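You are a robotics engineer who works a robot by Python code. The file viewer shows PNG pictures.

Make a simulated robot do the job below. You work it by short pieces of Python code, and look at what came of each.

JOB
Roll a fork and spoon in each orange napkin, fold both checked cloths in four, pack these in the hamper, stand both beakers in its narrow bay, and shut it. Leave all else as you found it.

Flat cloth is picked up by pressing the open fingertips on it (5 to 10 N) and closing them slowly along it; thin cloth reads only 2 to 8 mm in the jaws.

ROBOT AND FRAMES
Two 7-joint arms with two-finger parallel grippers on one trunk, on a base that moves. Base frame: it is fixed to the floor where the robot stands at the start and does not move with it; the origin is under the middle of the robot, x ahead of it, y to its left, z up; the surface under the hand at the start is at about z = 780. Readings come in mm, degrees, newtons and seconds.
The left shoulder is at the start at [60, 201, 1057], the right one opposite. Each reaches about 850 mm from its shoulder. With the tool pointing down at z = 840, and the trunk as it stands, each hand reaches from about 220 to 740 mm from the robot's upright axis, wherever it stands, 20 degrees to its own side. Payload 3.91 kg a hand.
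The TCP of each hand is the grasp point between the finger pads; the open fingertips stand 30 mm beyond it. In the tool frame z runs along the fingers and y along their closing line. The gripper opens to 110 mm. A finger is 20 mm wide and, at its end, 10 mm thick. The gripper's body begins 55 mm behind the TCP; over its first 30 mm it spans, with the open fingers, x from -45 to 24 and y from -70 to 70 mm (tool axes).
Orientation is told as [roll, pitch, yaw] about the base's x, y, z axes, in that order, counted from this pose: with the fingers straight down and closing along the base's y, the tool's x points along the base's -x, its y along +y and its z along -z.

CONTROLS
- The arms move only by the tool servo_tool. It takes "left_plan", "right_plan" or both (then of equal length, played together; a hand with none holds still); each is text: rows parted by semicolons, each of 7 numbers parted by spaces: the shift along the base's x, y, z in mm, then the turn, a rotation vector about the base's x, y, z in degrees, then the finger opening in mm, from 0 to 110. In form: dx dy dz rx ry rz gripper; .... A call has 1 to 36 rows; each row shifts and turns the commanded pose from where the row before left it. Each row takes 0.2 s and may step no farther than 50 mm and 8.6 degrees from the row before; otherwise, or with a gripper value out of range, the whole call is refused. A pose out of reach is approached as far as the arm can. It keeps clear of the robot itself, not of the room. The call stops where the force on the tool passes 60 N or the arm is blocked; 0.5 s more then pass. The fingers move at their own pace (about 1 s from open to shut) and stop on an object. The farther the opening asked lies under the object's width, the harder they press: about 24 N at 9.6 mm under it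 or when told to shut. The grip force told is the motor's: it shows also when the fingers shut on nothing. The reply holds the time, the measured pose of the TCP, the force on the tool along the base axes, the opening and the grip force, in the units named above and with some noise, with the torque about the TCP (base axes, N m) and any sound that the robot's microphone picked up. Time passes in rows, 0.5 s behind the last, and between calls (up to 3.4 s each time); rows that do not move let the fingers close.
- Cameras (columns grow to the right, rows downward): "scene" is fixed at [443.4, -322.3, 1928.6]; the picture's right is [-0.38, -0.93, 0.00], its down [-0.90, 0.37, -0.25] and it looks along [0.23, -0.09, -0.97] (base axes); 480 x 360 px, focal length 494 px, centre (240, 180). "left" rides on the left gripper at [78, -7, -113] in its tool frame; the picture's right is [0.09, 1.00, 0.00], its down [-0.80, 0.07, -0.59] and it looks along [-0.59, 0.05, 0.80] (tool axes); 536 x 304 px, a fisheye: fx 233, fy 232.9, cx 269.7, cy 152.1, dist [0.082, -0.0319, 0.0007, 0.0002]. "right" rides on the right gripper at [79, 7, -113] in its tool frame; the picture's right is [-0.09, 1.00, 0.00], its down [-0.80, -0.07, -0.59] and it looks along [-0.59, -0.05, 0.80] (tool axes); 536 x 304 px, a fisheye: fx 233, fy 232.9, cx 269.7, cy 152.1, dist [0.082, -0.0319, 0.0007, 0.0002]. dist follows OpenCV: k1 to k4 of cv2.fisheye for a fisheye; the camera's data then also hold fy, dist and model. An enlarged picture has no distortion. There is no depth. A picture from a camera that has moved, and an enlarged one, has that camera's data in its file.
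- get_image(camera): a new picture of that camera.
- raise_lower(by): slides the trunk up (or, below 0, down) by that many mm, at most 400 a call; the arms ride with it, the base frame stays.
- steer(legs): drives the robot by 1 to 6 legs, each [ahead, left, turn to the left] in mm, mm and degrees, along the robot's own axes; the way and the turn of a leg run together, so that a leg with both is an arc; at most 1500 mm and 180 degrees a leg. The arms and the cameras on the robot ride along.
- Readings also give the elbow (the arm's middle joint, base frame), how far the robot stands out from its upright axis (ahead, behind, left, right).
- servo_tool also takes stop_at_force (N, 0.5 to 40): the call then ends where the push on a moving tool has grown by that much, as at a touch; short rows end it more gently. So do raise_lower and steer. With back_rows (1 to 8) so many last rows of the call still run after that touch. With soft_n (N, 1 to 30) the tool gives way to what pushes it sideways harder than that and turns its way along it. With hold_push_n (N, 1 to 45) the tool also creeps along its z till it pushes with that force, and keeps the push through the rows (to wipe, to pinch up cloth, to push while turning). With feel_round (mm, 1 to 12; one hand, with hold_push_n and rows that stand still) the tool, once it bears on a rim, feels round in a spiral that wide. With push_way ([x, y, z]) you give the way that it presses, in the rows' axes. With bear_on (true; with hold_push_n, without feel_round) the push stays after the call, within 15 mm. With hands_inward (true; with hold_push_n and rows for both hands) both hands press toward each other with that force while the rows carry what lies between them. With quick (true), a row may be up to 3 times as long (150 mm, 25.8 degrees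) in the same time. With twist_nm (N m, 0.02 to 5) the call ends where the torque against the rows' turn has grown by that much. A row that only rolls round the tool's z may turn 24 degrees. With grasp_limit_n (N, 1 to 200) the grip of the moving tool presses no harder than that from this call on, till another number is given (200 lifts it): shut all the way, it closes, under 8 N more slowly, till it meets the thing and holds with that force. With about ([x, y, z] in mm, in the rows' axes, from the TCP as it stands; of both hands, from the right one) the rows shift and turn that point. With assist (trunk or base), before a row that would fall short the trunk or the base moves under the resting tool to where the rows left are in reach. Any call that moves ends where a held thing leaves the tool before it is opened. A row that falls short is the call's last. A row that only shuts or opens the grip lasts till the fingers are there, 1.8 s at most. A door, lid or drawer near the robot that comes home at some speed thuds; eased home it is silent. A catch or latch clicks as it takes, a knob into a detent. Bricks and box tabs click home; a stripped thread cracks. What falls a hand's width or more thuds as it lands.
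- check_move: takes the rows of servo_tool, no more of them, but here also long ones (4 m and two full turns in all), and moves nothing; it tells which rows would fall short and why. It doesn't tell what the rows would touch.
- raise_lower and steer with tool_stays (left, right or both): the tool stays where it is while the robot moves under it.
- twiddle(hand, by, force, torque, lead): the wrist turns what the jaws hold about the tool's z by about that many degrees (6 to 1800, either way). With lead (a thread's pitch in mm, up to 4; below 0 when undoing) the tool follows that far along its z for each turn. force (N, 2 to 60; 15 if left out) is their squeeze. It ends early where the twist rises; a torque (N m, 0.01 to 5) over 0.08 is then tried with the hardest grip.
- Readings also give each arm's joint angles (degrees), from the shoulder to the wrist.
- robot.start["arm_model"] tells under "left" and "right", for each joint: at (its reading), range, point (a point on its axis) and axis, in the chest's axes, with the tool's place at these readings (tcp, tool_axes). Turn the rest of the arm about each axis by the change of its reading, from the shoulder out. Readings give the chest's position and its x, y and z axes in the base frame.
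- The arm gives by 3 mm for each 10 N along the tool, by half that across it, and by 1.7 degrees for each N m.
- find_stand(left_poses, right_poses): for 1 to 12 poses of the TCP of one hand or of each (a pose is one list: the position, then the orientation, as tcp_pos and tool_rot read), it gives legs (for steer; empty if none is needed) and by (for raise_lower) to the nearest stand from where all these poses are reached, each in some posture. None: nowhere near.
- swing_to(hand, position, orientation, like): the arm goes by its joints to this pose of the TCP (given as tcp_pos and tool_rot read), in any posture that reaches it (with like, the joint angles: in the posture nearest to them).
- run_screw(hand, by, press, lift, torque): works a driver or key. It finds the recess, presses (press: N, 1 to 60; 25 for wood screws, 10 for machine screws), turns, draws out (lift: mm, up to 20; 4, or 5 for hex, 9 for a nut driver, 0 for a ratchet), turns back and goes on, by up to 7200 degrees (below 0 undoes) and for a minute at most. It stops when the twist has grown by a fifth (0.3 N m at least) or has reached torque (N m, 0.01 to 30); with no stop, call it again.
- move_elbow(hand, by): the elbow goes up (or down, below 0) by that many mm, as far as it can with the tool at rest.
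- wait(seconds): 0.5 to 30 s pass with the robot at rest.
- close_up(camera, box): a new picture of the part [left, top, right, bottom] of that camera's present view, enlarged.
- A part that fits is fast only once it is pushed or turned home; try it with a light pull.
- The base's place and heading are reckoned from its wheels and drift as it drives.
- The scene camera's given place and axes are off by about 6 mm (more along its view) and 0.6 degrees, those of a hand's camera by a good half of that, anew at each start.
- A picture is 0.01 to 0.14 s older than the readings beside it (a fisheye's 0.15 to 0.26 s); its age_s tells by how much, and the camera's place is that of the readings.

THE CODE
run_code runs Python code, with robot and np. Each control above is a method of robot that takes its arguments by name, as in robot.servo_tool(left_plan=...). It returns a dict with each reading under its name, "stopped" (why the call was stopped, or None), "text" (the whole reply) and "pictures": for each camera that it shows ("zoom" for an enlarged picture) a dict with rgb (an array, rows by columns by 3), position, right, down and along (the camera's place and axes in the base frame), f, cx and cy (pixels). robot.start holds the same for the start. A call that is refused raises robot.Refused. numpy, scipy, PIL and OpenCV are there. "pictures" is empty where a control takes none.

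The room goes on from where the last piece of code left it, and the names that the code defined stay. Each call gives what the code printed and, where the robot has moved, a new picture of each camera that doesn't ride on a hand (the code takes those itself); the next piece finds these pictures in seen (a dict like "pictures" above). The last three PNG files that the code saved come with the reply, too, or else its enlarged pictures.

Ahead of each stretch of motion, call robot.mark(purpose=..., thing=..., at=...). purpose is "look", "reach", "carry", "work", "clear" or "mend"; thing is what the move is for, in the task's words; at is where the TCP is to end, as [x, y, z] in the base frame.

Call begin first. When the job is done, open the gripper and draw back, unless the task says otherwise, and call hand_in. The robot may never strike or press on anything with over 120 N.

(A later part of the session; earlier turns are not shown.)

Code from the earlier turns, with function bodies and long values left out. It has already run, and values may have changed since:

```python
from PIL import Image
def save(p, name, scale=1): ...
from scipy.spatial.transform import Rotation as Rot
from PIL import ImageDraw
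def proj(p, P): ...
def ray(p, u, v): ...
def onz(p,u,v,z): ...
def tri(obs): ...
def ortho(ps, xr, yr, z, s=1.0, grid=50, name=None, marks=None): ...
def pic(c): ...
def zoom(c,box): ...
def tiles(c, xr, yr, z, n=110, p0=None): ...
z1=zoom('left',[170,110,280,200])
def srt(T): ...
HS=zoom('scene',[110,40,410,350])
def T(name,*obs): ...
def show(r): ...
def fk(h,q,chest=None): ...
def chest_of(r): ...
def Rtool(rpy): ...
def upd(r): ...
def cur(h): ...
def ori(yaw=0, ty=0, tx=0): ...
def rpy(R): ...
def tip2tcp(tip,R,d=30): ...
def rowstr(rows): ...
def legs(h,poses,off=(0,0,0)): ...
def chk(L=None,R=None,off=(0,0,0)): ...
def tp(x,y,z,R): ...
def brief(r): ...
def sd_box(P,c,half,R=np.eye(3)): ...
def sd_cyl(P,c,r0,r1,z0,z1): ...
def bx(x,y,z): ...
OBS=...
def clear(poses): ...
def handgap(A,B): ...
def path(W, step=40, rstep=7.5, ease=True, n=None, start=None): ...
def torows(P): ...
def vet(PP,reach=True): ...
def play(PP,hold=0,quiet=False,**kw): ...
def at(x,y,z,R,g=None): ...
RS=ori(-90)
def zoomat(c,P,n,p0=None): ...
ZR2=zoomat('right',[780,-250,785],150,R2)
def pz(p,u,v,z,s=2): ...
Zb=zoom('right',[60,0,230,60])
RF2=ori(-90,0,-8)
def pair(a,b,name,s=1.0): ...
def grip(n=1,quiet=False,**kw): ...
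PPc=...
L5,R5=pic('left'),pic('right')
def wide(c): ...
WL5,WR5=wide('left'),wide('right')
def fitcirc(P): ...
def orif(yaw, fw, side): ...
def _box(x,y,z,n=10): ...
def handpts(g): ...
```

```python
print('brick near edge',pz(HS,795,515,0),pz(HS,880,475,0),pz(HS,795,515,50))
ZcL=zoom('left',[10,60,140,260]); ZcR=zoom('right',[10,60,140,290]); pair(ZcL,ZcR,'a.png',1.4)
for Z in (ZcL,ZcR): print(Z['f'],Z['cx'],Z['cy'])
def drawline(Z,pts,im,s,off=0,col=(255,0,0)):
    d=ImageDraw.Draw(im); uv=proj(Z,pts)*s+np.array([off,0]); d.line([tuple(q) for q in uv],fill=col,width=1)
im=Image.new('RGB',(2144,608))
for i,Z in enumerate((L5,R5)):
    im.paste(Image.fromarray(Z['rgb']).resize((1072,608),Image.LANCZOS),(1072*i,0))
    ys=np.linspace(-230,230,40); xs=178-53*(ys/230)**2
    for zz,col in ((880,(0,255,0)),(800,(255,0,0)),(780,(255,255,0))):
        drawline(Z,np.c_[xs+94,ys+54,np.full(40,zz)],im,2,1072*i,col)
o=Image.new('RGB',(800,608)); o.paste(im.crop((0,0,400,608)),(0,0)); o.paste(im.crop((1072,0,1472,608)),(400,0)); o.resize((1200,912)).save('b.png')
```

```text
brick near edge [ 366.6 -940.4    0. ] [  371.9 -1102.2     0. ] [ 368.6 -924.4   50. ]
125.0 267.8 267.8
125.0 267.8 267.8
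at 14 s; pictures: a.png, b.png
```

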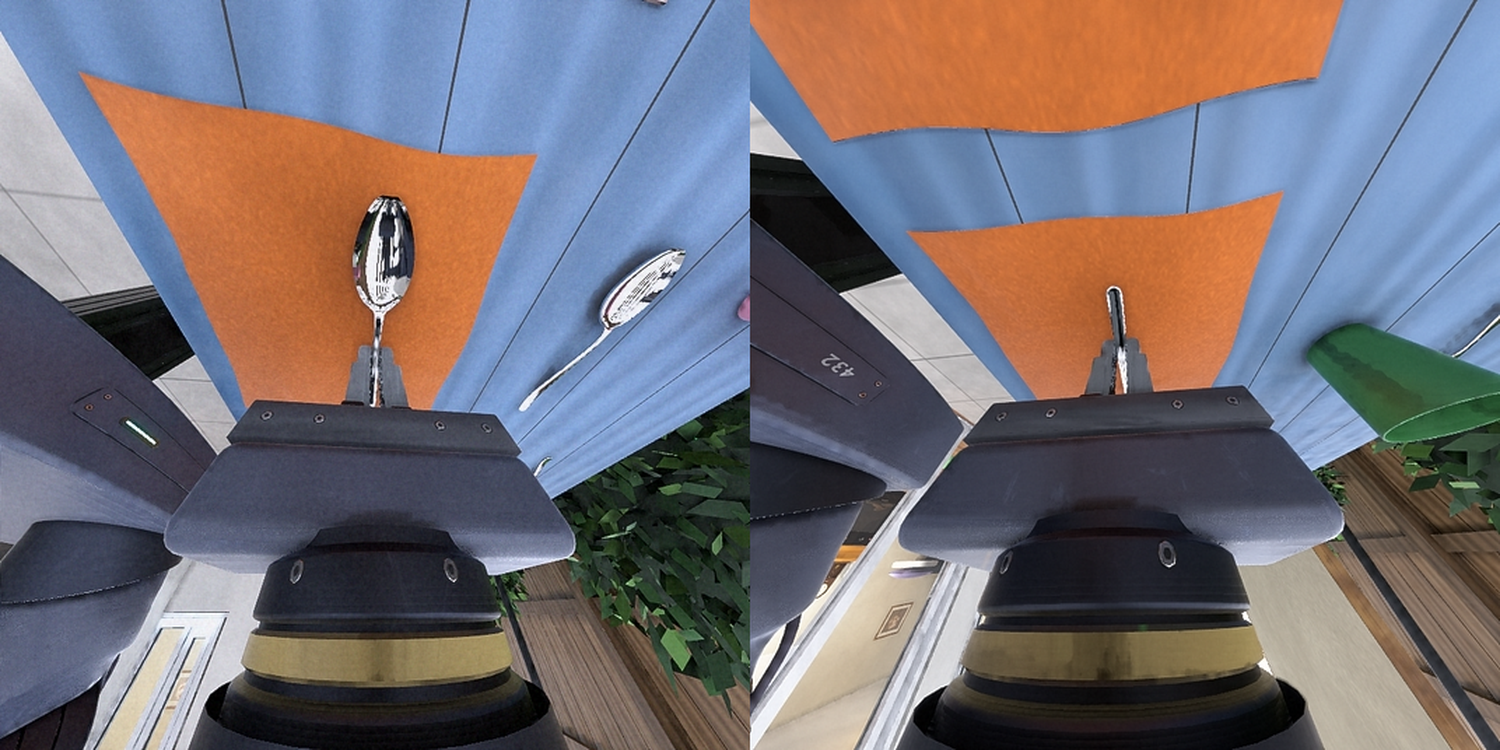

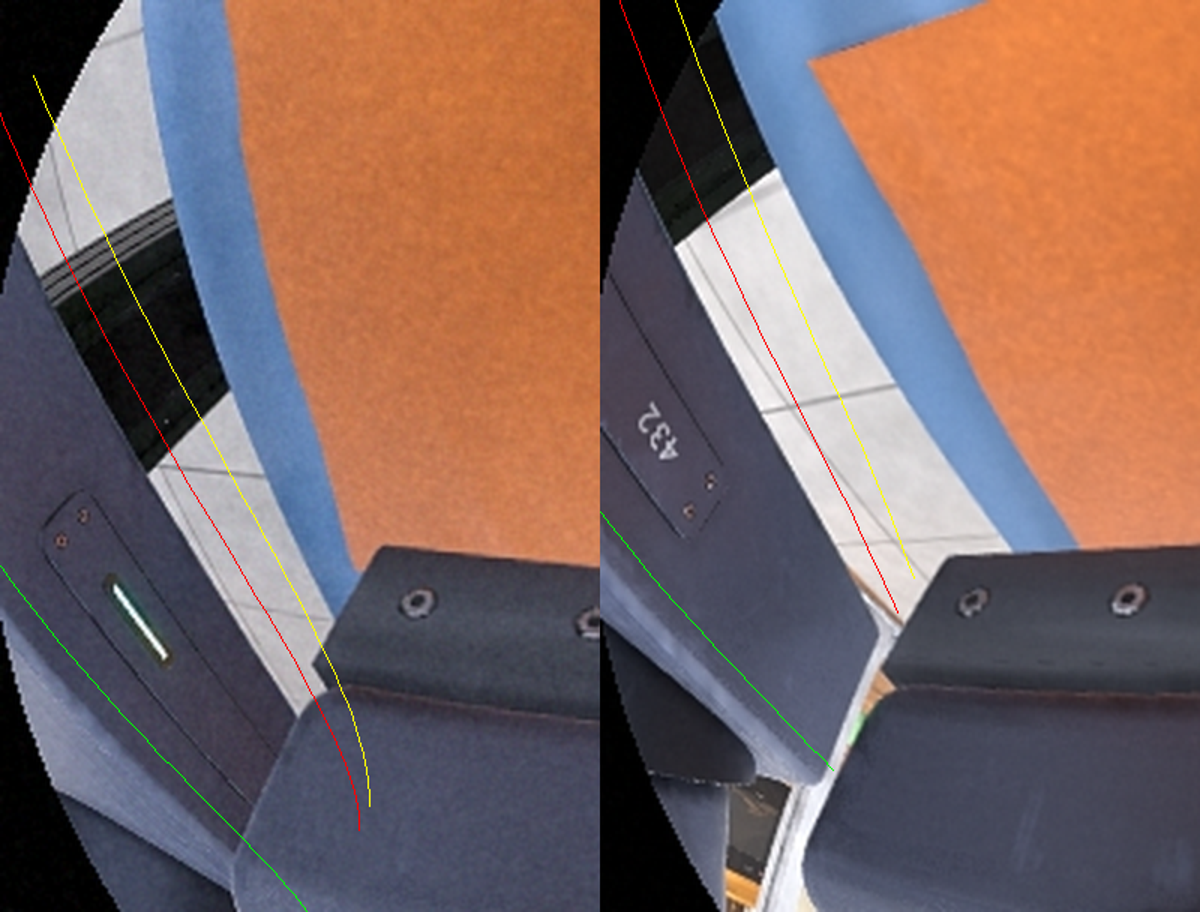

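```python
PP=path({'left':[at(488,199,786,RS)],'right':[at(466,-51,784.5,RF2)]},step=16)
r=play(PP)
robot.mark(purpose='clear',thing='fork and spoon',at=[466,-47,860])
r=grip(1,left=22,right=24)
L6,R6=wide('left'),wide('right'); pair(L6,R6,'a.png',1.4)
```

```text
t=15.2 stop=None base=[91.5, 53.0, 0.0] chest=[94.7, 54.2, 1056.6]
 L p=[488.2, 198.9, 816.1] rot=[0.3, -0.2, -89.9] F=[0.0, 0.3, -0.4] T=[-0.06, 0.0, 0.02] w=7.2 g=24.1 elbow=[381.0, 285.0, 1304.0] q=[-14.0, 44.2, -8.5, 117.3, -34.3, 24.9, -50.2]
 R p=[466.1, -47.2, 814.6] rot=[0.0, -7.9, -90.0] F=[-0.2, 0.2, -0.6] T=[0.01, -0.02, 0.01] w=9.0 g=24.3 elbow=[384.0, -121.0, 1302.0] q=[-25.2, 49.0, -7.3, 117.3, -42.9, 31.1, 150.2]
  >> left joints allow a turn about the tool's z of: [150.0, -310.0] | right joints allow a turn about the tool's z of: [110.0, -340.0]
t=16.7 stop=None base=[91.5, 53.0, 0.0] chest=[94.7, 54.2, 1056.6]
 L p=[487.7, 199.0, 815.8] rot=[0.3, -0.2, -89.9] F=[-0.5, 0.4, 0.1] T=[-0.06, -0.07, 0.02] w=22.2 g=0.1 elbow=[382.0, 285.0, 1304.0] q=[-14.0, 44.3, -8.5, 117.4, -34.3, 24.9, -50.2]
 R p=[466.1, -46.5, 814.0] rot=[-0.1, -7.9, -90.0] F=[0.0, 0.1, -0.1] T=[-0.02, 0.0, 0.0] w=24.0 g=0.1 elbow=[384.0, -121.0, 1302.0] q=[-25.2, 49.2, -7.3, 117.2, -42.9, 31.2, 150.2]
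  >> left joints allow a turn about the tool's z of: [150.0, -310.0] | right joints allow a turn about the tool's z of: [110.0, -340.0]
at 17 s; pictures: scene, a.png
```

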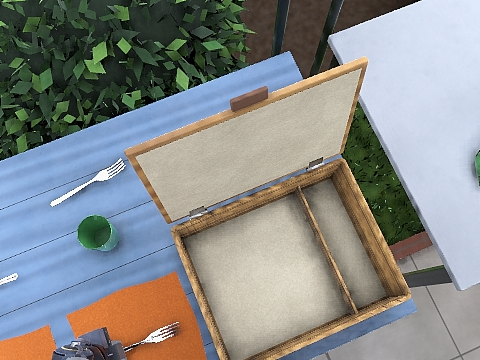

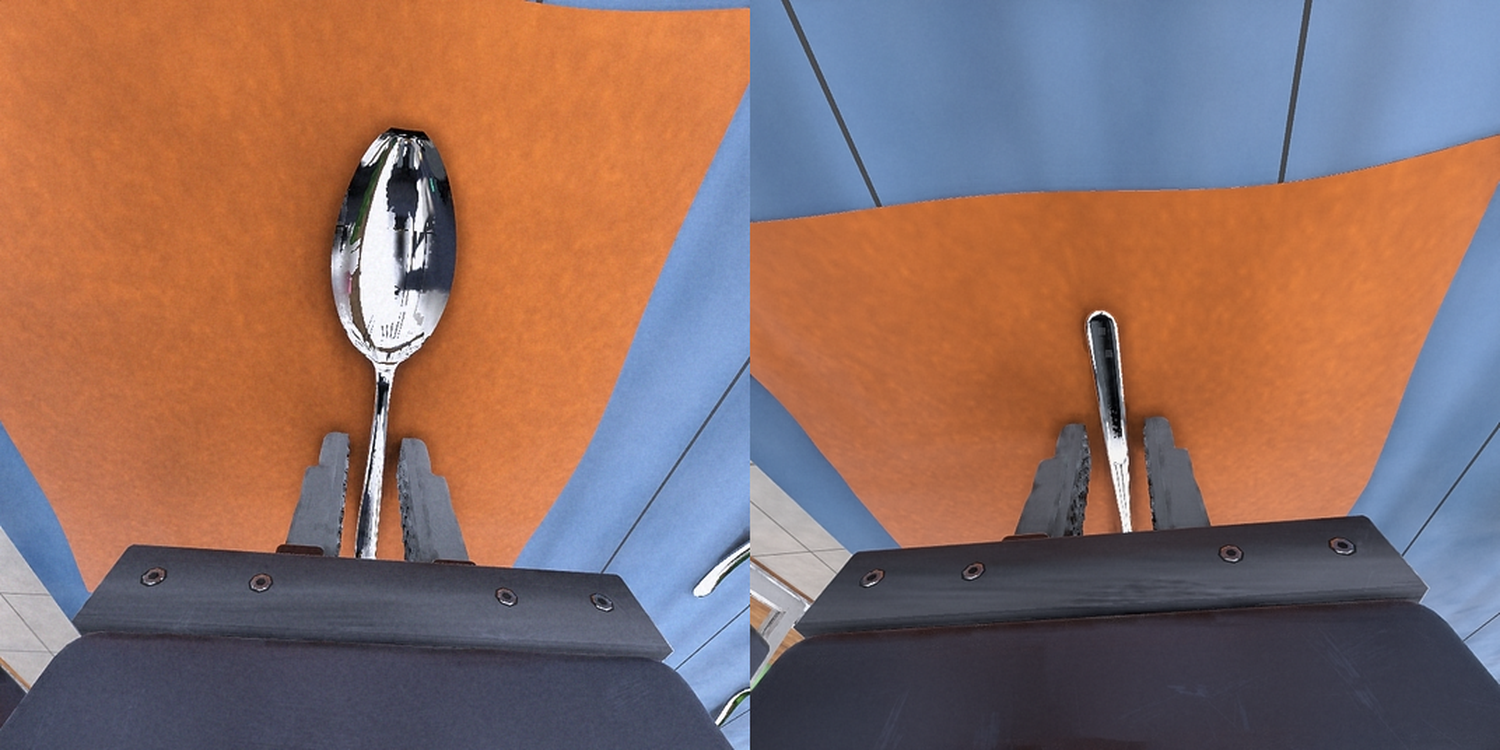

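```python
RF1=orif(-81,6,0)
robot.mark(purpose='reach',thing='fork and spoon',at=[844,-68,812])
PP=path({'left':[at(490,199,825,RS,24),at(590,198,855,RS,34),at(675,197,845,RS,34)],
         'right':[at(470,-51,835,RF2,26),at(640,-45,915,orif(-85,3,-4),30),at(810,-62,900,RF1,30)]},step=45)
vet(PP)
r=play(PP,quiet=True)
r=upd(robot.steer(legs=[[35,0,0]])); brief(r)
L7,R7=wide('left'),wide('right'); pair(L7,R7,'a.png',1.4)
ortho([L7],(640,800),(80,340),786,3,grid=20,name='b.png'); ortho([R7],(660,920),(-240,40),785,3,grid=20,name='c.png')
```

```text
left 11 rows; clearance {}
right 11 rows; clearance {'green': (27, 9)}
hand gap 70
every row is in reach
t=21.2 stop=None base=[130.2, 50.1, -0.2] chest=[131.2, 54.1, 1057.1]
 L p=[710.9, 196.5, 874.4] rot=[0.0, 0.3, -90.3] F=[-0.1, 0.0, 0.1] T=[-0.02, -0.01, 0.02] w=33.6 g=0.0 elbow=[463.0, 292.0, 1250.0] q=[-6.5, 55.1, 1.0, 72.7, -25.2, 57.3, -68.5]
 R p=[841.7, -62.5, 929.5] rot=[6.1, -0.1, -81.2] F=[0.1, 0.0, -0.3] T=[0.01, 0.01, 0.0] w=28.8 g=0.1 elbow=[512.0, -132.0, 1151.0] q=[-8.2, 75.8, 7.0, 21.2, -27.0, 80.9, 93.6]
at 21 s; pictures: scene, a.png, b.png, c.png
```

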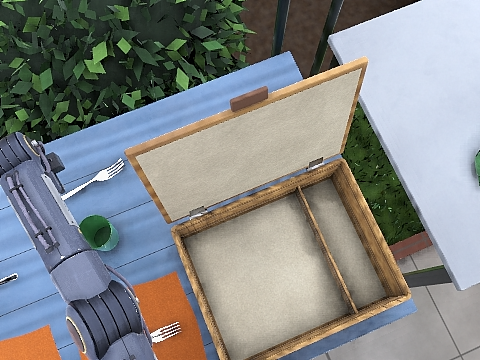

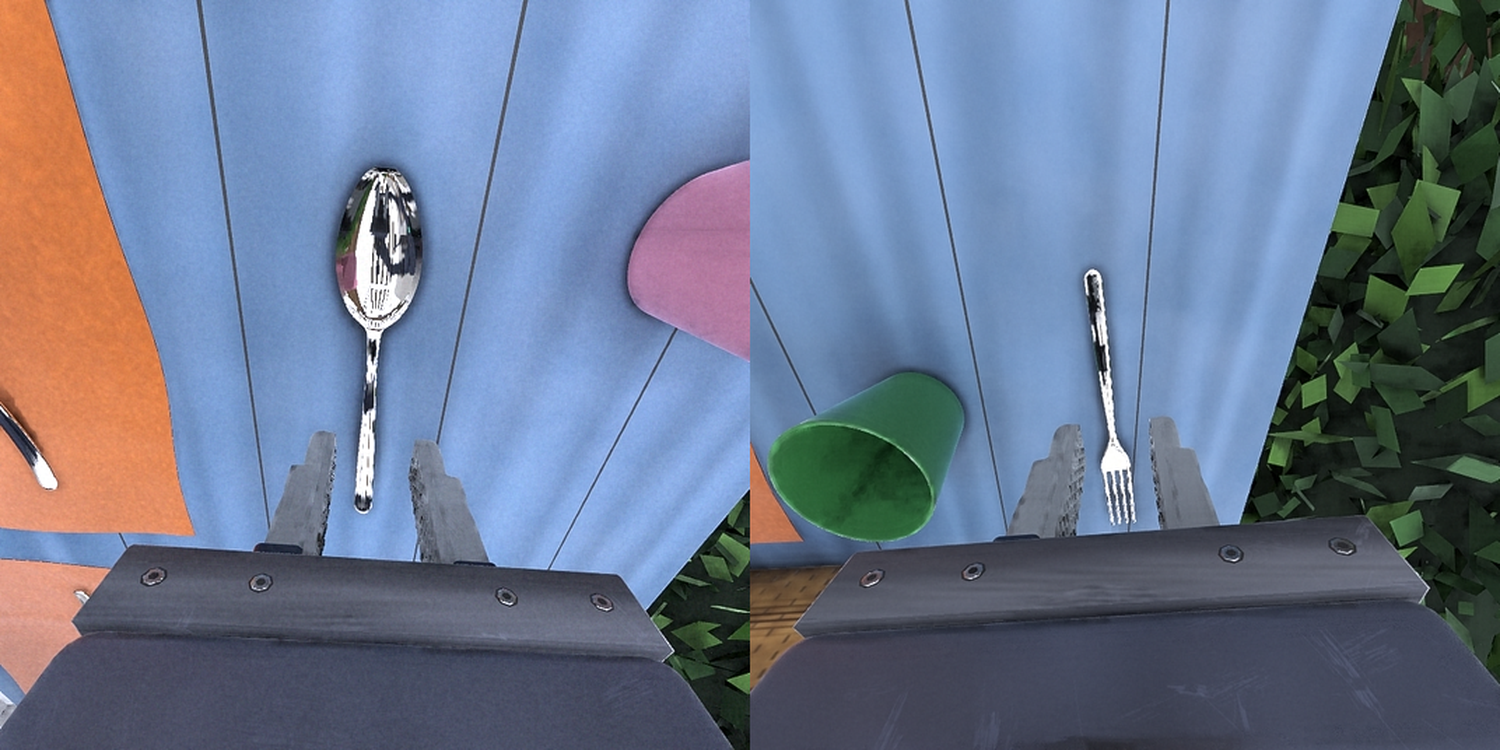

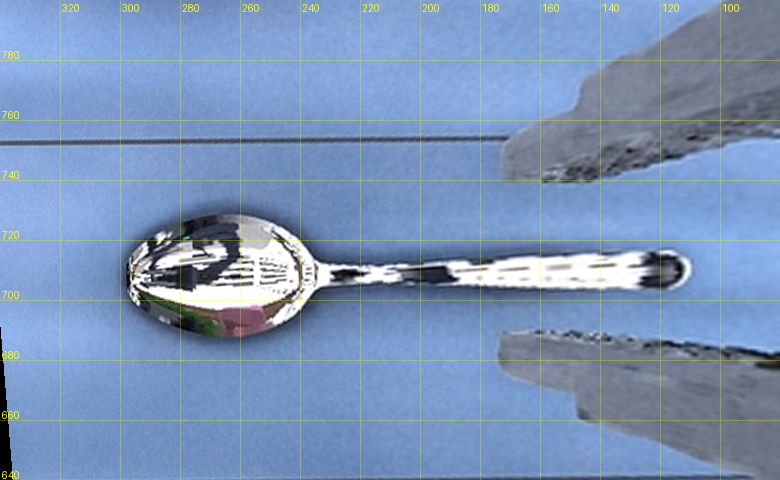

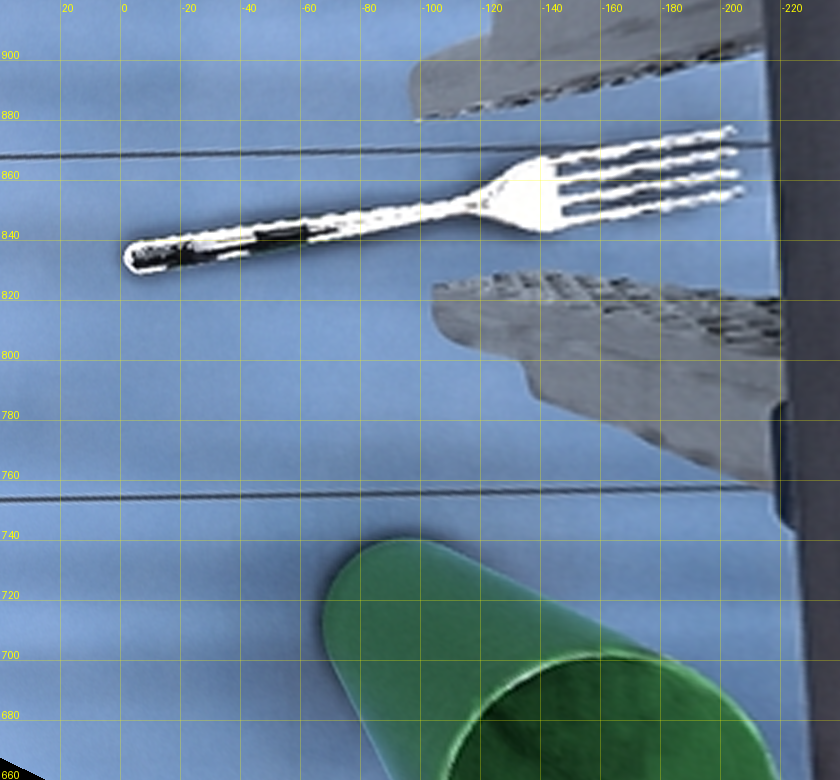

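```python
PP=path({'left':[at(709,198,815,RS,30),at(709,198,784,RS,30)],'right':[at(847,-69,830,RF1,26),at(846.5,-70,783.8,RF1,26)]},step=32)
vet(PP)
r=play(PP)
r=grip(2,left=0,right=0)
ZL8=zoom('left',[170,0,370,200]); ZR8=zoom('right',[170,0,370,200]); pair(ZL8,ZR8,'a.png',1.3)
```

```text
left 5 rows; clearance {}
right 5 rows; clearance {'green': (23, 5)}
hand gap 124
every row is in reach
t=22.7 stop=None base=[130.3, 50.1, -0.2] chest=[131.1, 54.1, 1057.2]
 L p=[708.4, 197.7, 814.1] rot=[-0.1, 0.3, -90.3] F=[-0.6, 0.0, 0.1] T=[-0.01, -0.08, 0.01] w=30.6 g=0.1 elbow=[483.0, 288.0, 1219.0] q=[-4.8, 61.1, -0.1, 73.2, -26.6, 50.6, -67.7]
 R p=[843.4, -70.1, 813.4] rot=[6.1, 0.0, -81.2] F=[0.0, 0.1, -0.2] T=[0.0, -0.01, 0.0] w=25.8 g=0.1 elbow=[523.0, -137.0, 1097.0] q=[-4.1, 84.3, 5.5, 23.4, -26.8, 69.4, 93.4]
  >> left joints allow a turn about the tool's z of: [120.0, -290.0] | right joints allow a turn about the tool's z of: [80.0, -270.0]
t=23.6 stop=None base=[130.3, 50.1, -0.2] chest=[131.0, 54.1, 1057.2]
 L p=[708.4, 198.2, 814.3] rot=[-0.1, 0.3, -89.8] F=[-0.3, 0.2, -0.2] T=[-0.04, -0.04, 0.02] w=6.9 g=24.4 elbow=[483.0, 288.0, 1219.0] q=[-4.8, 61.1, -0.2, 73.1, -26.4, 50.7, -67.3]
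 R p=[843.3, -70.4, 813.5] rot=[6.0, -0.1, -81.2] F=[0.0, 0.2, -0.2] T=[-0.02, -0.01, 0.0] w=8.1 g=24.1 elbow=[523.0, -137.0, 1097.0] q=[-4.1, 84.4, 5.5, 23.2, -26.8, 69.5, 93.3]
  >> left joints allow a turn about the tool's z of: [120.0, -290.0] | right joints allow a turn about the tool's z of: [80.0, -270.0]
at 24 s; pictures: scene, a.png
```

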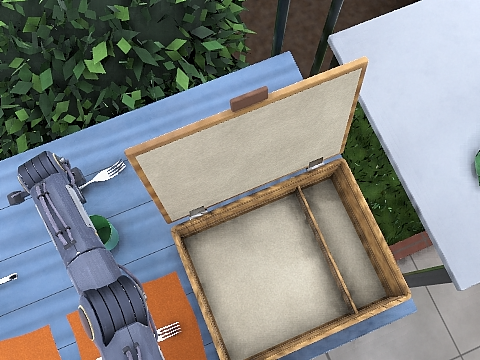

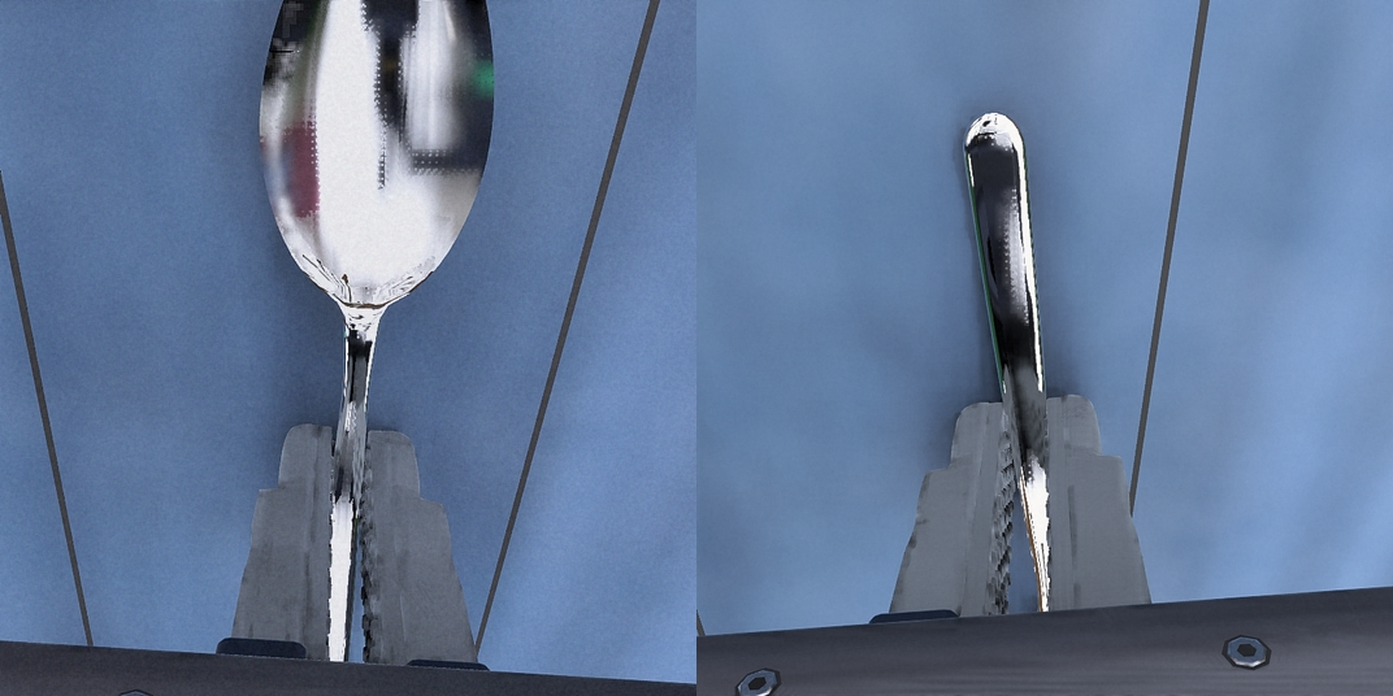

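```python
robot.mark(purpose='carry',thing='fork and spoon',at=[459,233,816])
RF1b=orif(-90,6,0)
PP=path({'left':[at(708,205,830,RS),at(700,290,915,RS)],'right':[at(847,-66,840,RF1),at(835,0,915,orif(-86,6,0))]},step=42)
vet(PP); r=play(PP,quiet=True)
r=upd(robot.steer(legs=[[-115,5,0]])); brief(r)
PP=path({'left':[at(570,400,915,RS),at(560,470,910,RS),at(560,480,905,RS)],'right':[at(600,130,890,RF1b),at(490,220,850,RF1b),at(462,233,815,RF1b)]},step=42)
vet(PP)
```

```text
left 6 rows; clearance {}
right 6 rows; clearance {'green': (23, 0)}
hand gap 138
every row is in reach
t=27.5 stop=None base=[9.3, 57.0, -0.1] chest=[13.1, 60.2, 1057.2]
 L p=[582.7, 295.4, 945.3] rot=[0.1, -0.4, -90.4] F=[-0.8, 0.1, -0.4] T=[-0.05, -0.11, 0.01] w=6.9 g=24.0 elbow=[303.0, 351.0, 1286.0] q=[1.6, 43.4, 2.5, 74.2, -23.9, 64.2, -79.3]
 R p=[714.2, 4.6, 946.1] rot=[5.9, 0.0, -85.9] F=[-0.1, 0.2, -0.4] T=[0.0, -0.01, 0.0] w=8.1 g=24.2 elbow=[391.0, -86.0, 1148.0] q=[-14.6, 78.8, 4.4, 16.1, -24.9, 84.9, 102.5]
left 10 rows; clearance {}
right 10 rows; clearance {}
hand gap 112
every row is in reach
at 28 s; pictures: scene
```

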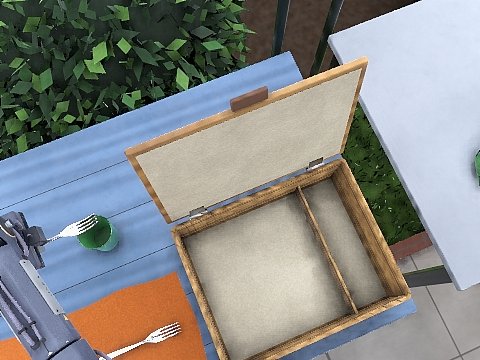

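```python
PP=path({'left':[at(570,380,915,RS),at(560,440,910,RS),at(560,445,905,RS)],'right':[at(600,130,890,RF1b),at(490,220,850,RF1b),at(460,233,815,RF1b)]},step=42)
vet(PP); r=play(PP)
L9,R9=wide('left'),wide('right'); pair(L9,R9,'a.png',1.4)
ortho([R9],(400,620),(100,350),788,3,grid=20,name='b.png')
```

```text
left 10 rows; clearance {}
right 10 rows; clearance {}
hand gap 85
every row is in reach
t=30.6 stop=None base=[9.2, 57.0, -0.1] chest=[12.7, 61.3, 1058.1]
 L p=[560.0, 445.0, 934.8] rot=[0.2, -0.1, -89.8] F=[-0.2, -0.2, -0.6] T=[0.0, -0.04, 0.02] w=6.9 g=23.8 elbow=[278.0, 411.0, 1279.0] q=[17.5, 40.1, 1.8, 72.1, -22.8, 63.6, -96.5]
 R p=[457.6, 233.6, 844.5] rot=[5.8, -0.2, -89.9] F=[0.0, 0.1, -0.8] T=[0.01, -0.01, -0.01] w=8.1 g=23.8 elbow=[301.0, 25.0, 1241.0] q=[-43.6, 70.3, 0.4, 73.0, -25.3, 49.4, 151.2]
  >> left joints allow a turn about the tool's z of: [90.0, -310.0] | right joints allow a turn about the tool's z of: [70.0, -340.0]
at 31 s; pictures: scene, a.png, b.png
```

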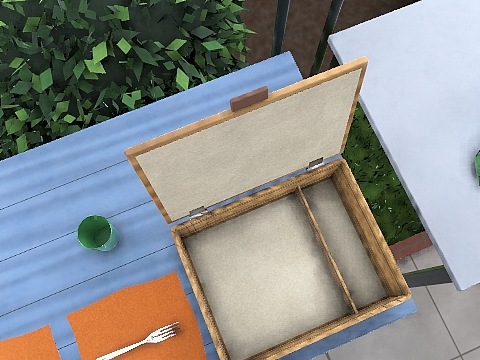

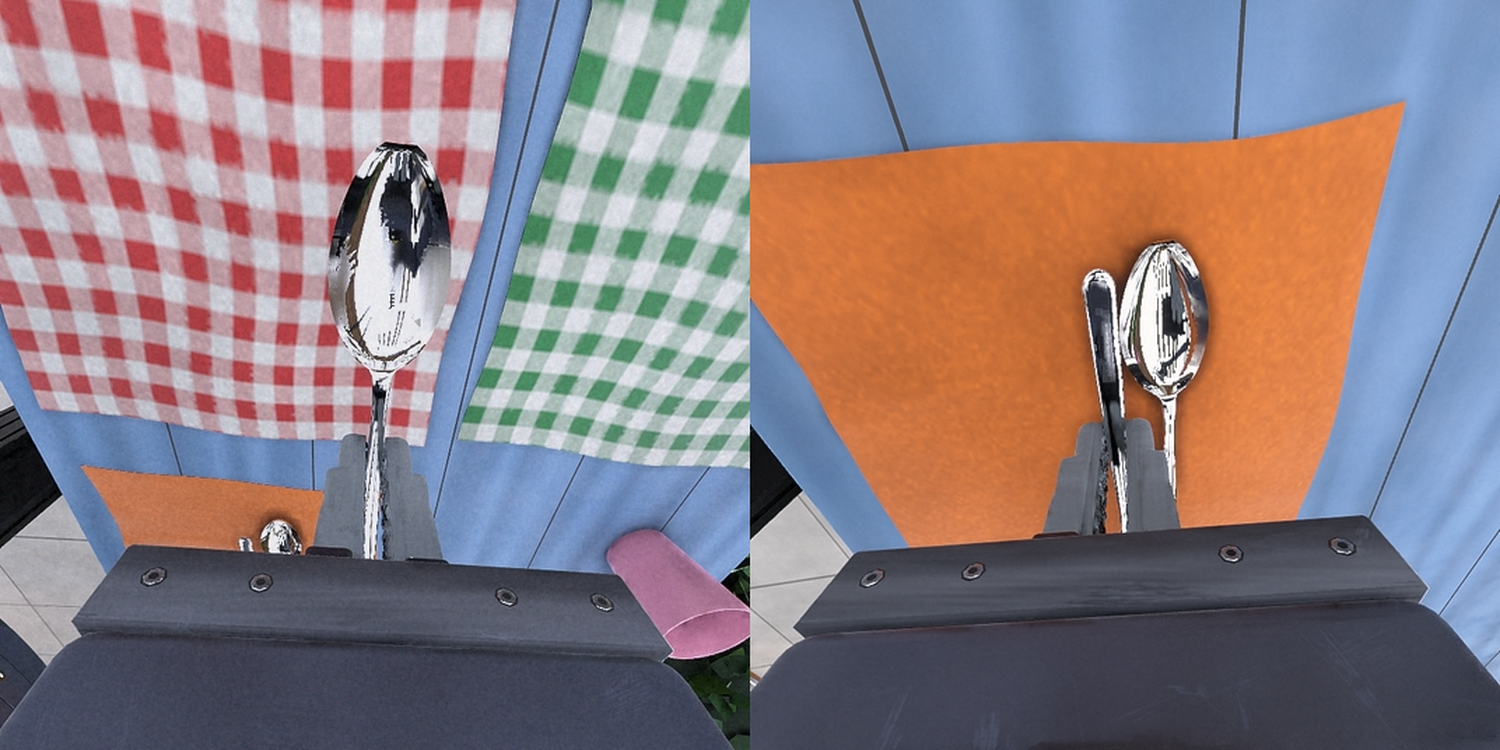

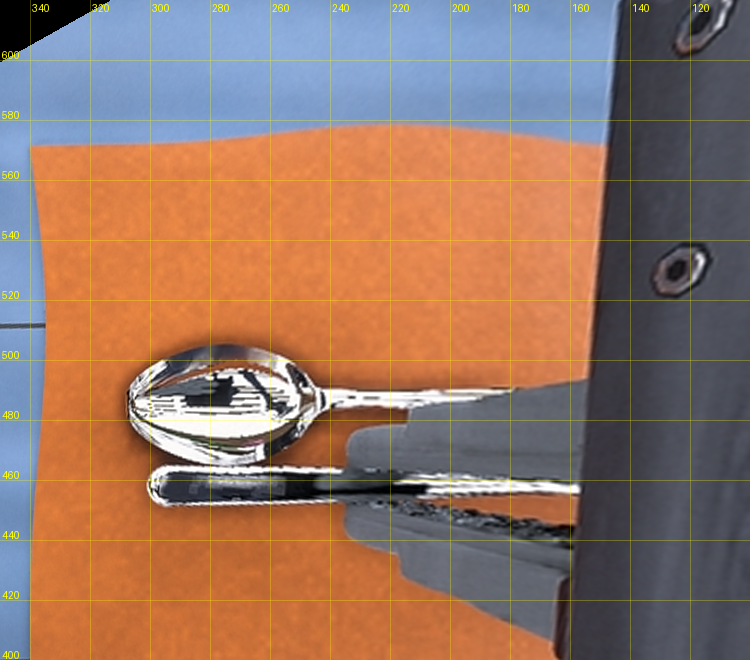

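```python
RF1c=orif(-87.5,6,0)
r=play(path({'right':[at(463,236,786,RF1c)]},step=16))
robot.mark(purpose='clear',thing='fork',at=[462,236,870])
r=grip(1,right=19)
R10=wide('right')
PP=path({'right':[at(462,232,835,RF1c,19),at(480,80,900,ori(-65),30),at(500,-150,945,ori(-25),40),at(505,-300,960,ori(0),40),at(505,-310,960,ori(0),40)],
         'left':[at(558,440,905,RS),at(540,330,890,RS),at(510,110,865,RS),at(493,-70,838,RS),at(491,-95,815,RS)]},step=45)
vet(PP)
save(R10,'a.png',1.5)
```

```text
t=31.5 stop=None base=[9.2, 57.0, -0.1] chest=[12.8, 61.3, 1058.1]
 L p=[560.1, 445.0, 934.7] rot=[0.2, -0.1, -89.8] F=[0.0, 0.0, -0.5] T=[-0.03, -0.01, 0.02] w=6.9 g=23.9 elbow=[278.0, 411.0, 1279.0] q=[17.5, 40.1, 1.8, 72.1, -22.8, 63.6, -96.5]
 R p=[458.8, 235.3, 815.5] rot=[6.3, 0.4, -87.8] F=[0.1, 0.1, -0.6] T=[0.02, 0.02, 0.01] w=8.1 g=24.2 elbow=[307.0, 33.0, 1225.0] q=[-43.1, 73.4, -0.2, 73.0, -26.2, 45.3, 150.1]
  >> right joints allow a turn about the tool's z of: [70.0, -340.0]
t=32.3 stop=None base=[9.2, 57.0, -0.1] chest=[12.7, 61.2, 1058.2]
 L p=[560.0, 445.0, 934.8] rot=[0.2, -0.1, -89.8] F=[-0.1, 0.1, -0.4] T=[-0.04, -0.02, 0.01] w=6.9 g=23.6 elbow=[278.0, 411.0, 1279.0] q=[17.5, 40.1, 1.8, 72.1, -22.8, 63.6, -96.5]
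 R p=[459.4, 235.2, 816.1] rot=[6.3, 0.4, -87.8] F=[0.0, 0.5, 0.0] T=[-0.07, 0.01, -0.01] w=19.2 g=0.0 elbow=[307.0, 32.0, 1225.0] q=[-43.0, 73.4, -0.2, 72.8, -26.2, 45.5, 150.0]
  >> right joints allow a turn about the tool's z of: [70.0, -340.0]
right 17 rows; clearance {}
left 17 rows; clearance {}
hand gap 88
every row is in reach
at 32 s; pictures: scene, a.png
```

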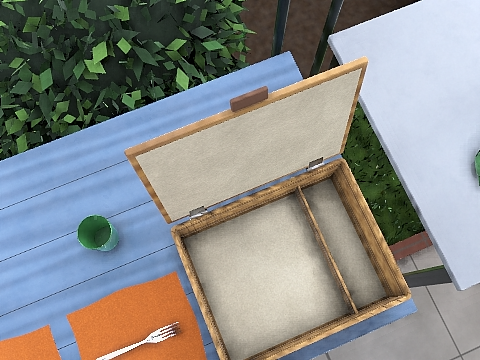

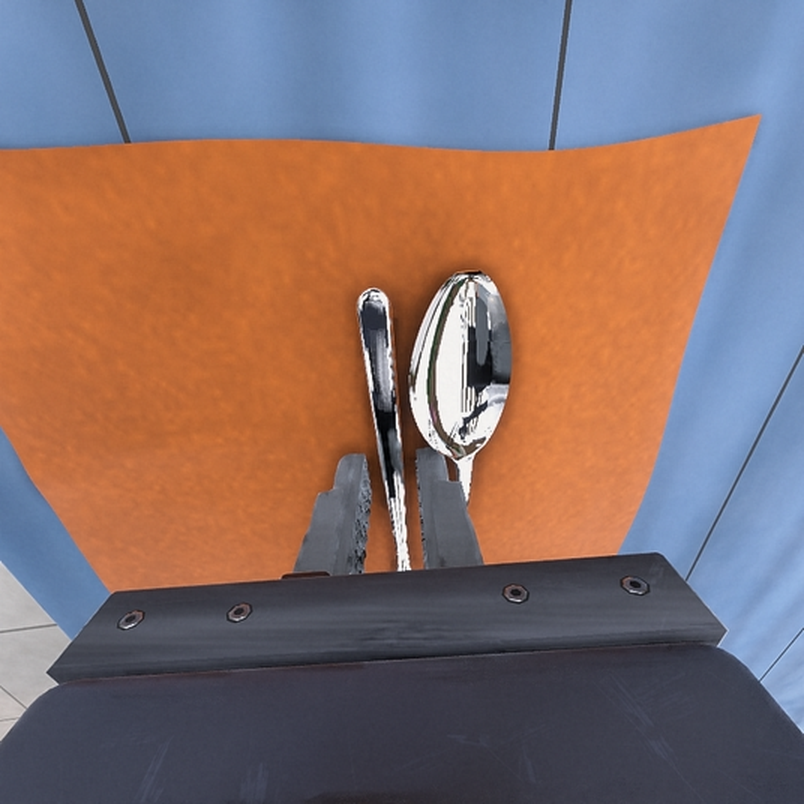

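```python
robot.mark(purpose='carry',thing='spoon',at=[490,-95,816])
r=play(PP)
L11,R11=wide('left'),wide('right'); pair(L11,R11,'a.png',1.4)
ortho([L11],(400,620),(-220,60),785,3,grid=20,name='b.png')
```

```text
t=36.9 stop=None base=[9.2, 57.0, -0.1] chest=[12.6, 58.0, 1057.6]
 L p=[491.1, -95.1, 845.6] rot=[-0.4, 0.1, -90.3] F=[-0.3, 0.1, -0.5] T=[-0.04, -0.04, 0.01] w=6.9 g=24.1 elbow=[332.0, 119.0, 1217.0] q=[-35.6, 72.6, 5.0, 64.6, -24.1, 58.3, -37.0]
 R p=[505.3, -309.9, 989.6] rot=[0.2, -0.1, 0.0] F=[0.5, 0.1, -0.3] T=[0.0, 0.06, -0.01] w=40.5 g=0.1 elbow=[213.0, -311.0, 1313.0] q=[26.3, 28.2, 17.7, 83.9, -30.2, 67.8, 0.3]
  >> left joints allow a turn about the tool's z of: [150.0, -250.0] | right joints allow a turn about the tool's z of: [230.0, -190.0]
at 37 s; pictures: scene, a.png, b.png
```

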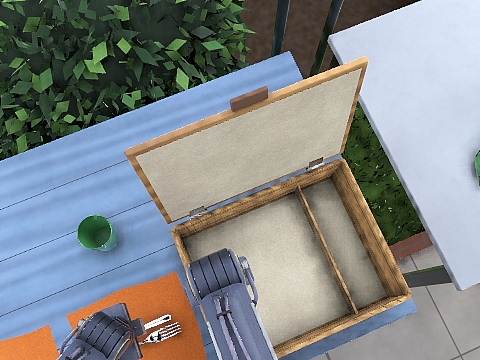

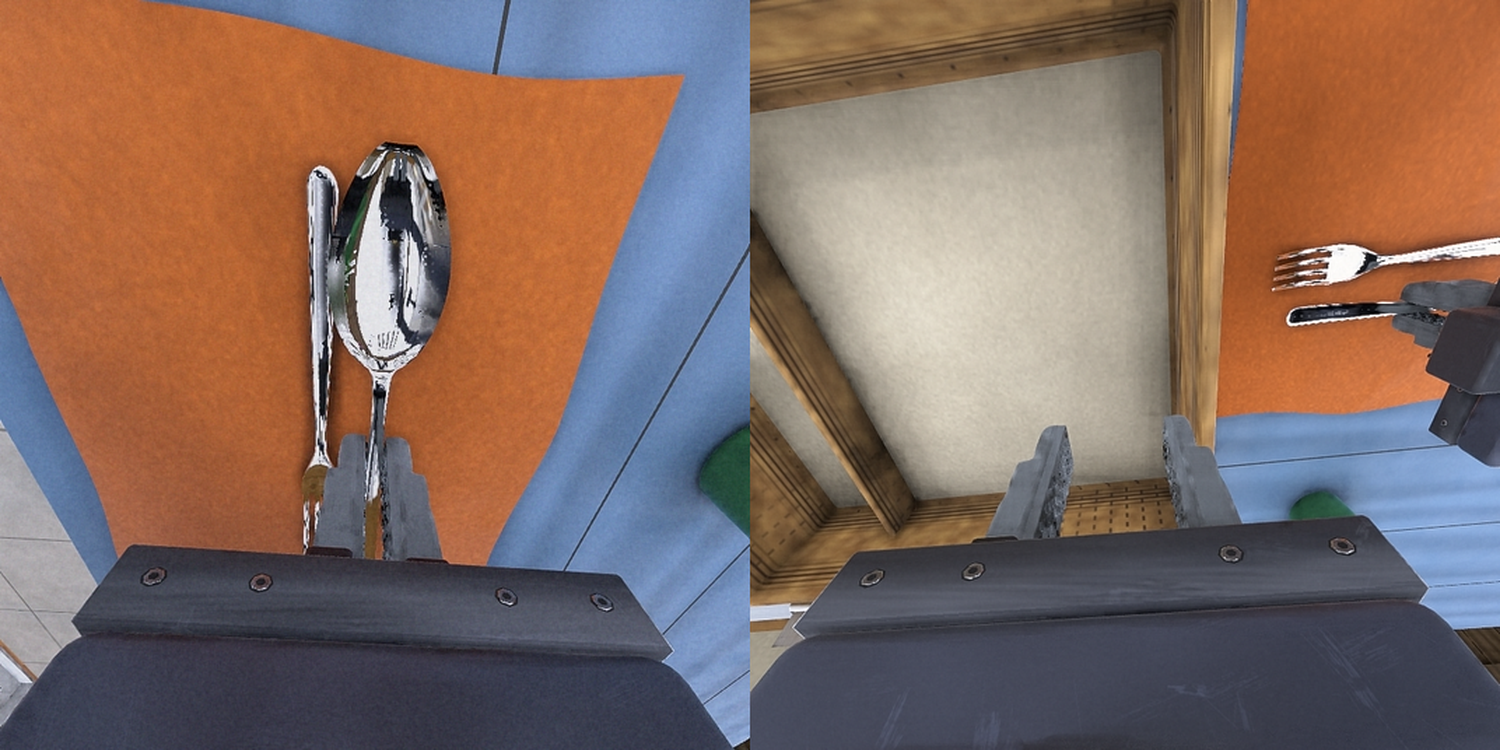

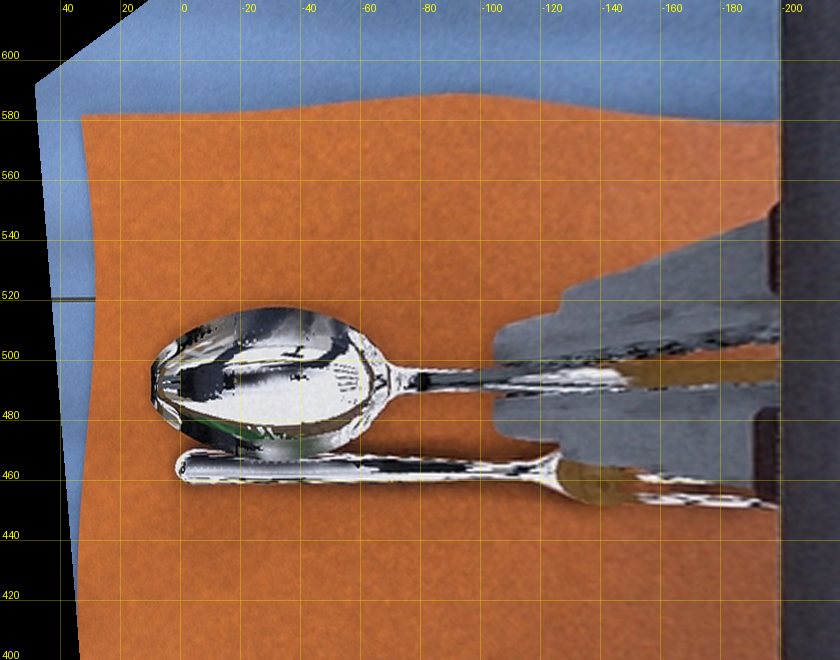

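```python
RS2=ori(-92)
r=play(path({'left':[at(488.5,-99,786.5,RS2)]},step=16))
robot.mark(purpose='clear',thing='spoon',at=[490,-97,870])
r=grip(1,left=16)
L12=wide('left'); R12=zoom('right',[330,40,480,190]); pair(L12,R12,'a.png',1.4)
```

```text
t=38.0 stop=None base=[9.2, 57.0, -0.1] chest=[12.6, 58.0, 1057.6]
 L p=[489.0, -98.8, 816.4] rot=[0.1, 0.0, -91.8] F=[-0.3, 0.0, -0.4] T=[-0.03, -0.04, 0.01] w=6.9 g=24.1 elbow=[337.0, 111.0, 1201.0] q=[-35.5, 75.7, 4.5, 64.5, -25.2, 54.9, -37.3]
 R p=[504.8, -309.1, 989.5] rot=[0.2, -0.1, 0.0] F=[0.2, 0.1, -0.2] T=[-0.01, 0.02, 0.0] w=40.5 g=0.1 elbow=[213.0, -311.0, 1314.0] q=[26.3, 28.1, 17.7, 84.1, -30.2, 67.7, 0.4]
  >> left joints allow a turn about the tool's z of: [150.0, -250.0]
t=38.5 stop=None base=[9.2, 57.0, -0.1] chest=[12.5, 58.0, 1057.6]
 L p=[488.8, -99.6, 816.5] rot=[0.1, 0.0, -91.8] F=[-0.6, 0.2, 0.4] T=[-0.04, -0.09, 0.01] w=15.9 g=0.0 elbow=[337.0, 110.0, 1201.0] q=[-35.5, 75.8, 4.6, 64.3, -25.1, 55.1, -37.3]
 R p=[504.8, -309.2, 989.5] rot=[0.2, -0.1, 0.0] F=[0.0, 0.0, -0.3] T=[0.0, 0.0, 0.0] w=40.5 g=0.1 elbow=[213.0, -311.0, 1314.0] q=[26.3, 28.1, 17.7, 84.1, -30.2, 67.7, 0.4]
  >> left joints allow a turn about the tool's z of: [150.0, -250.0]
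at 39 s; pictures: scene, a.png
```

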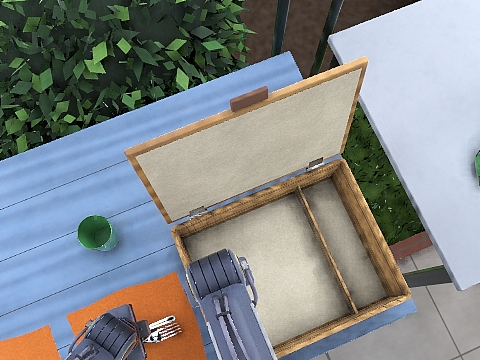

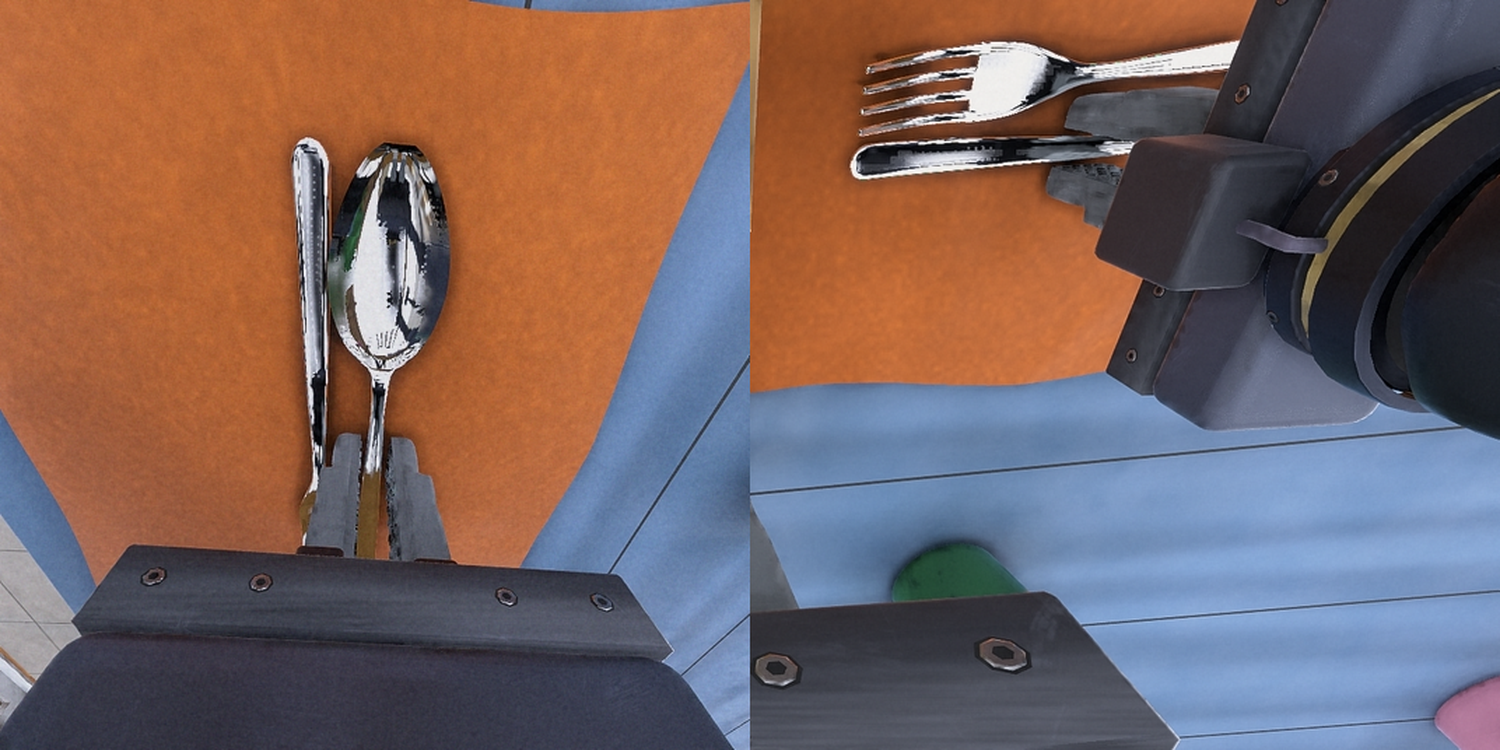

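```python
robot.mark(purpose='reach',thing='right orange napkin',at=[555,-95,811])
PP=path({'left':[at(489,-98,825,RS2,16),at(525,-25,840,RS,28),at(553,-8,825,RS,36),at(555,-12,800,RS,36)],
         'right':[at(508,-300,962,ori(-15),36),at(530,-215,945,ori(-60),36),at(553,-179,860,RS,36),at(553,-177,800,RS,36)]},step=40)
vet(PP)
```

```text
left 15 rows; clearance {}
right 15 rows; clearance {'wallL': (35, 14)}
hand gap 13
every row is in reach
at 39 s; pictures: scene
```

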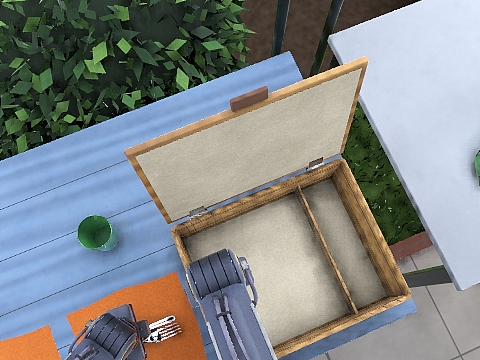

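```python
PP=path({'left':[at(489,-98,825,RS2,16),at(525,-15,840,RS,28),at(553,8,825,RS,36),at(555,-8,800,RS,36)],
         'right':[at(508,-300,962,ori(-15),36),at(530,-220,945,ori(-60),36),at(553,-184,860,RS,36),at(553,-180,800,RS,36)]},step=40)
vet(PP)
r=play(PP)
L13,R13=wide('left'),wide('right'); pair(L13,R13,'a.png',1.4)
ortho([L13],(420,620),(-140,60),781,3,grid=20,name='b.png'); ortho([R13],(420,620),(-260,-60),781,3,grid=20,name='c.png')
```

```text
left 15 rows; clearance {}
right 15 rows; clearance {'wallL': (31, 14)}
hand gap 27
every row is in reach
t=42.0 stop=None base=[9.2, 57.0, -0.1] chest=[13.0, 58.8, 1056.8]
 L p=[554.5, -7.1, 830.0] rot=[0.3, -0.1, -90.2] F=[-0.2, 0.0, -0.4] T=[-0.01, -0.03, 0.01] w=36.3 g=0.0 elbow=[360.0, 172.0, 1208.0] q=[-24.9, 70.8, 3.7, 64.5, -26.0, 56.4, -47.1]
 R p=[552.6, -179.7, 829.9] rot=[-0.3, -0.1, -89.8] F=[0.5, 0.2, -0.1] T=[-0.03, 0.07, 0.0] w=37.5 g=0.2 elbow=[331.0, -233.0, 1252.0] q=[4.0, 50.8, -1.3, 84.2, -26.8, 46.7, 103.7]
  >> left joints allow a turn about the tool's z of: [140.0, -260.0] | right joints allow a turn about the tool's z of: [120.0, -300.0]
at 42 s; pictures: scene, a.png, b.png, c.png
```

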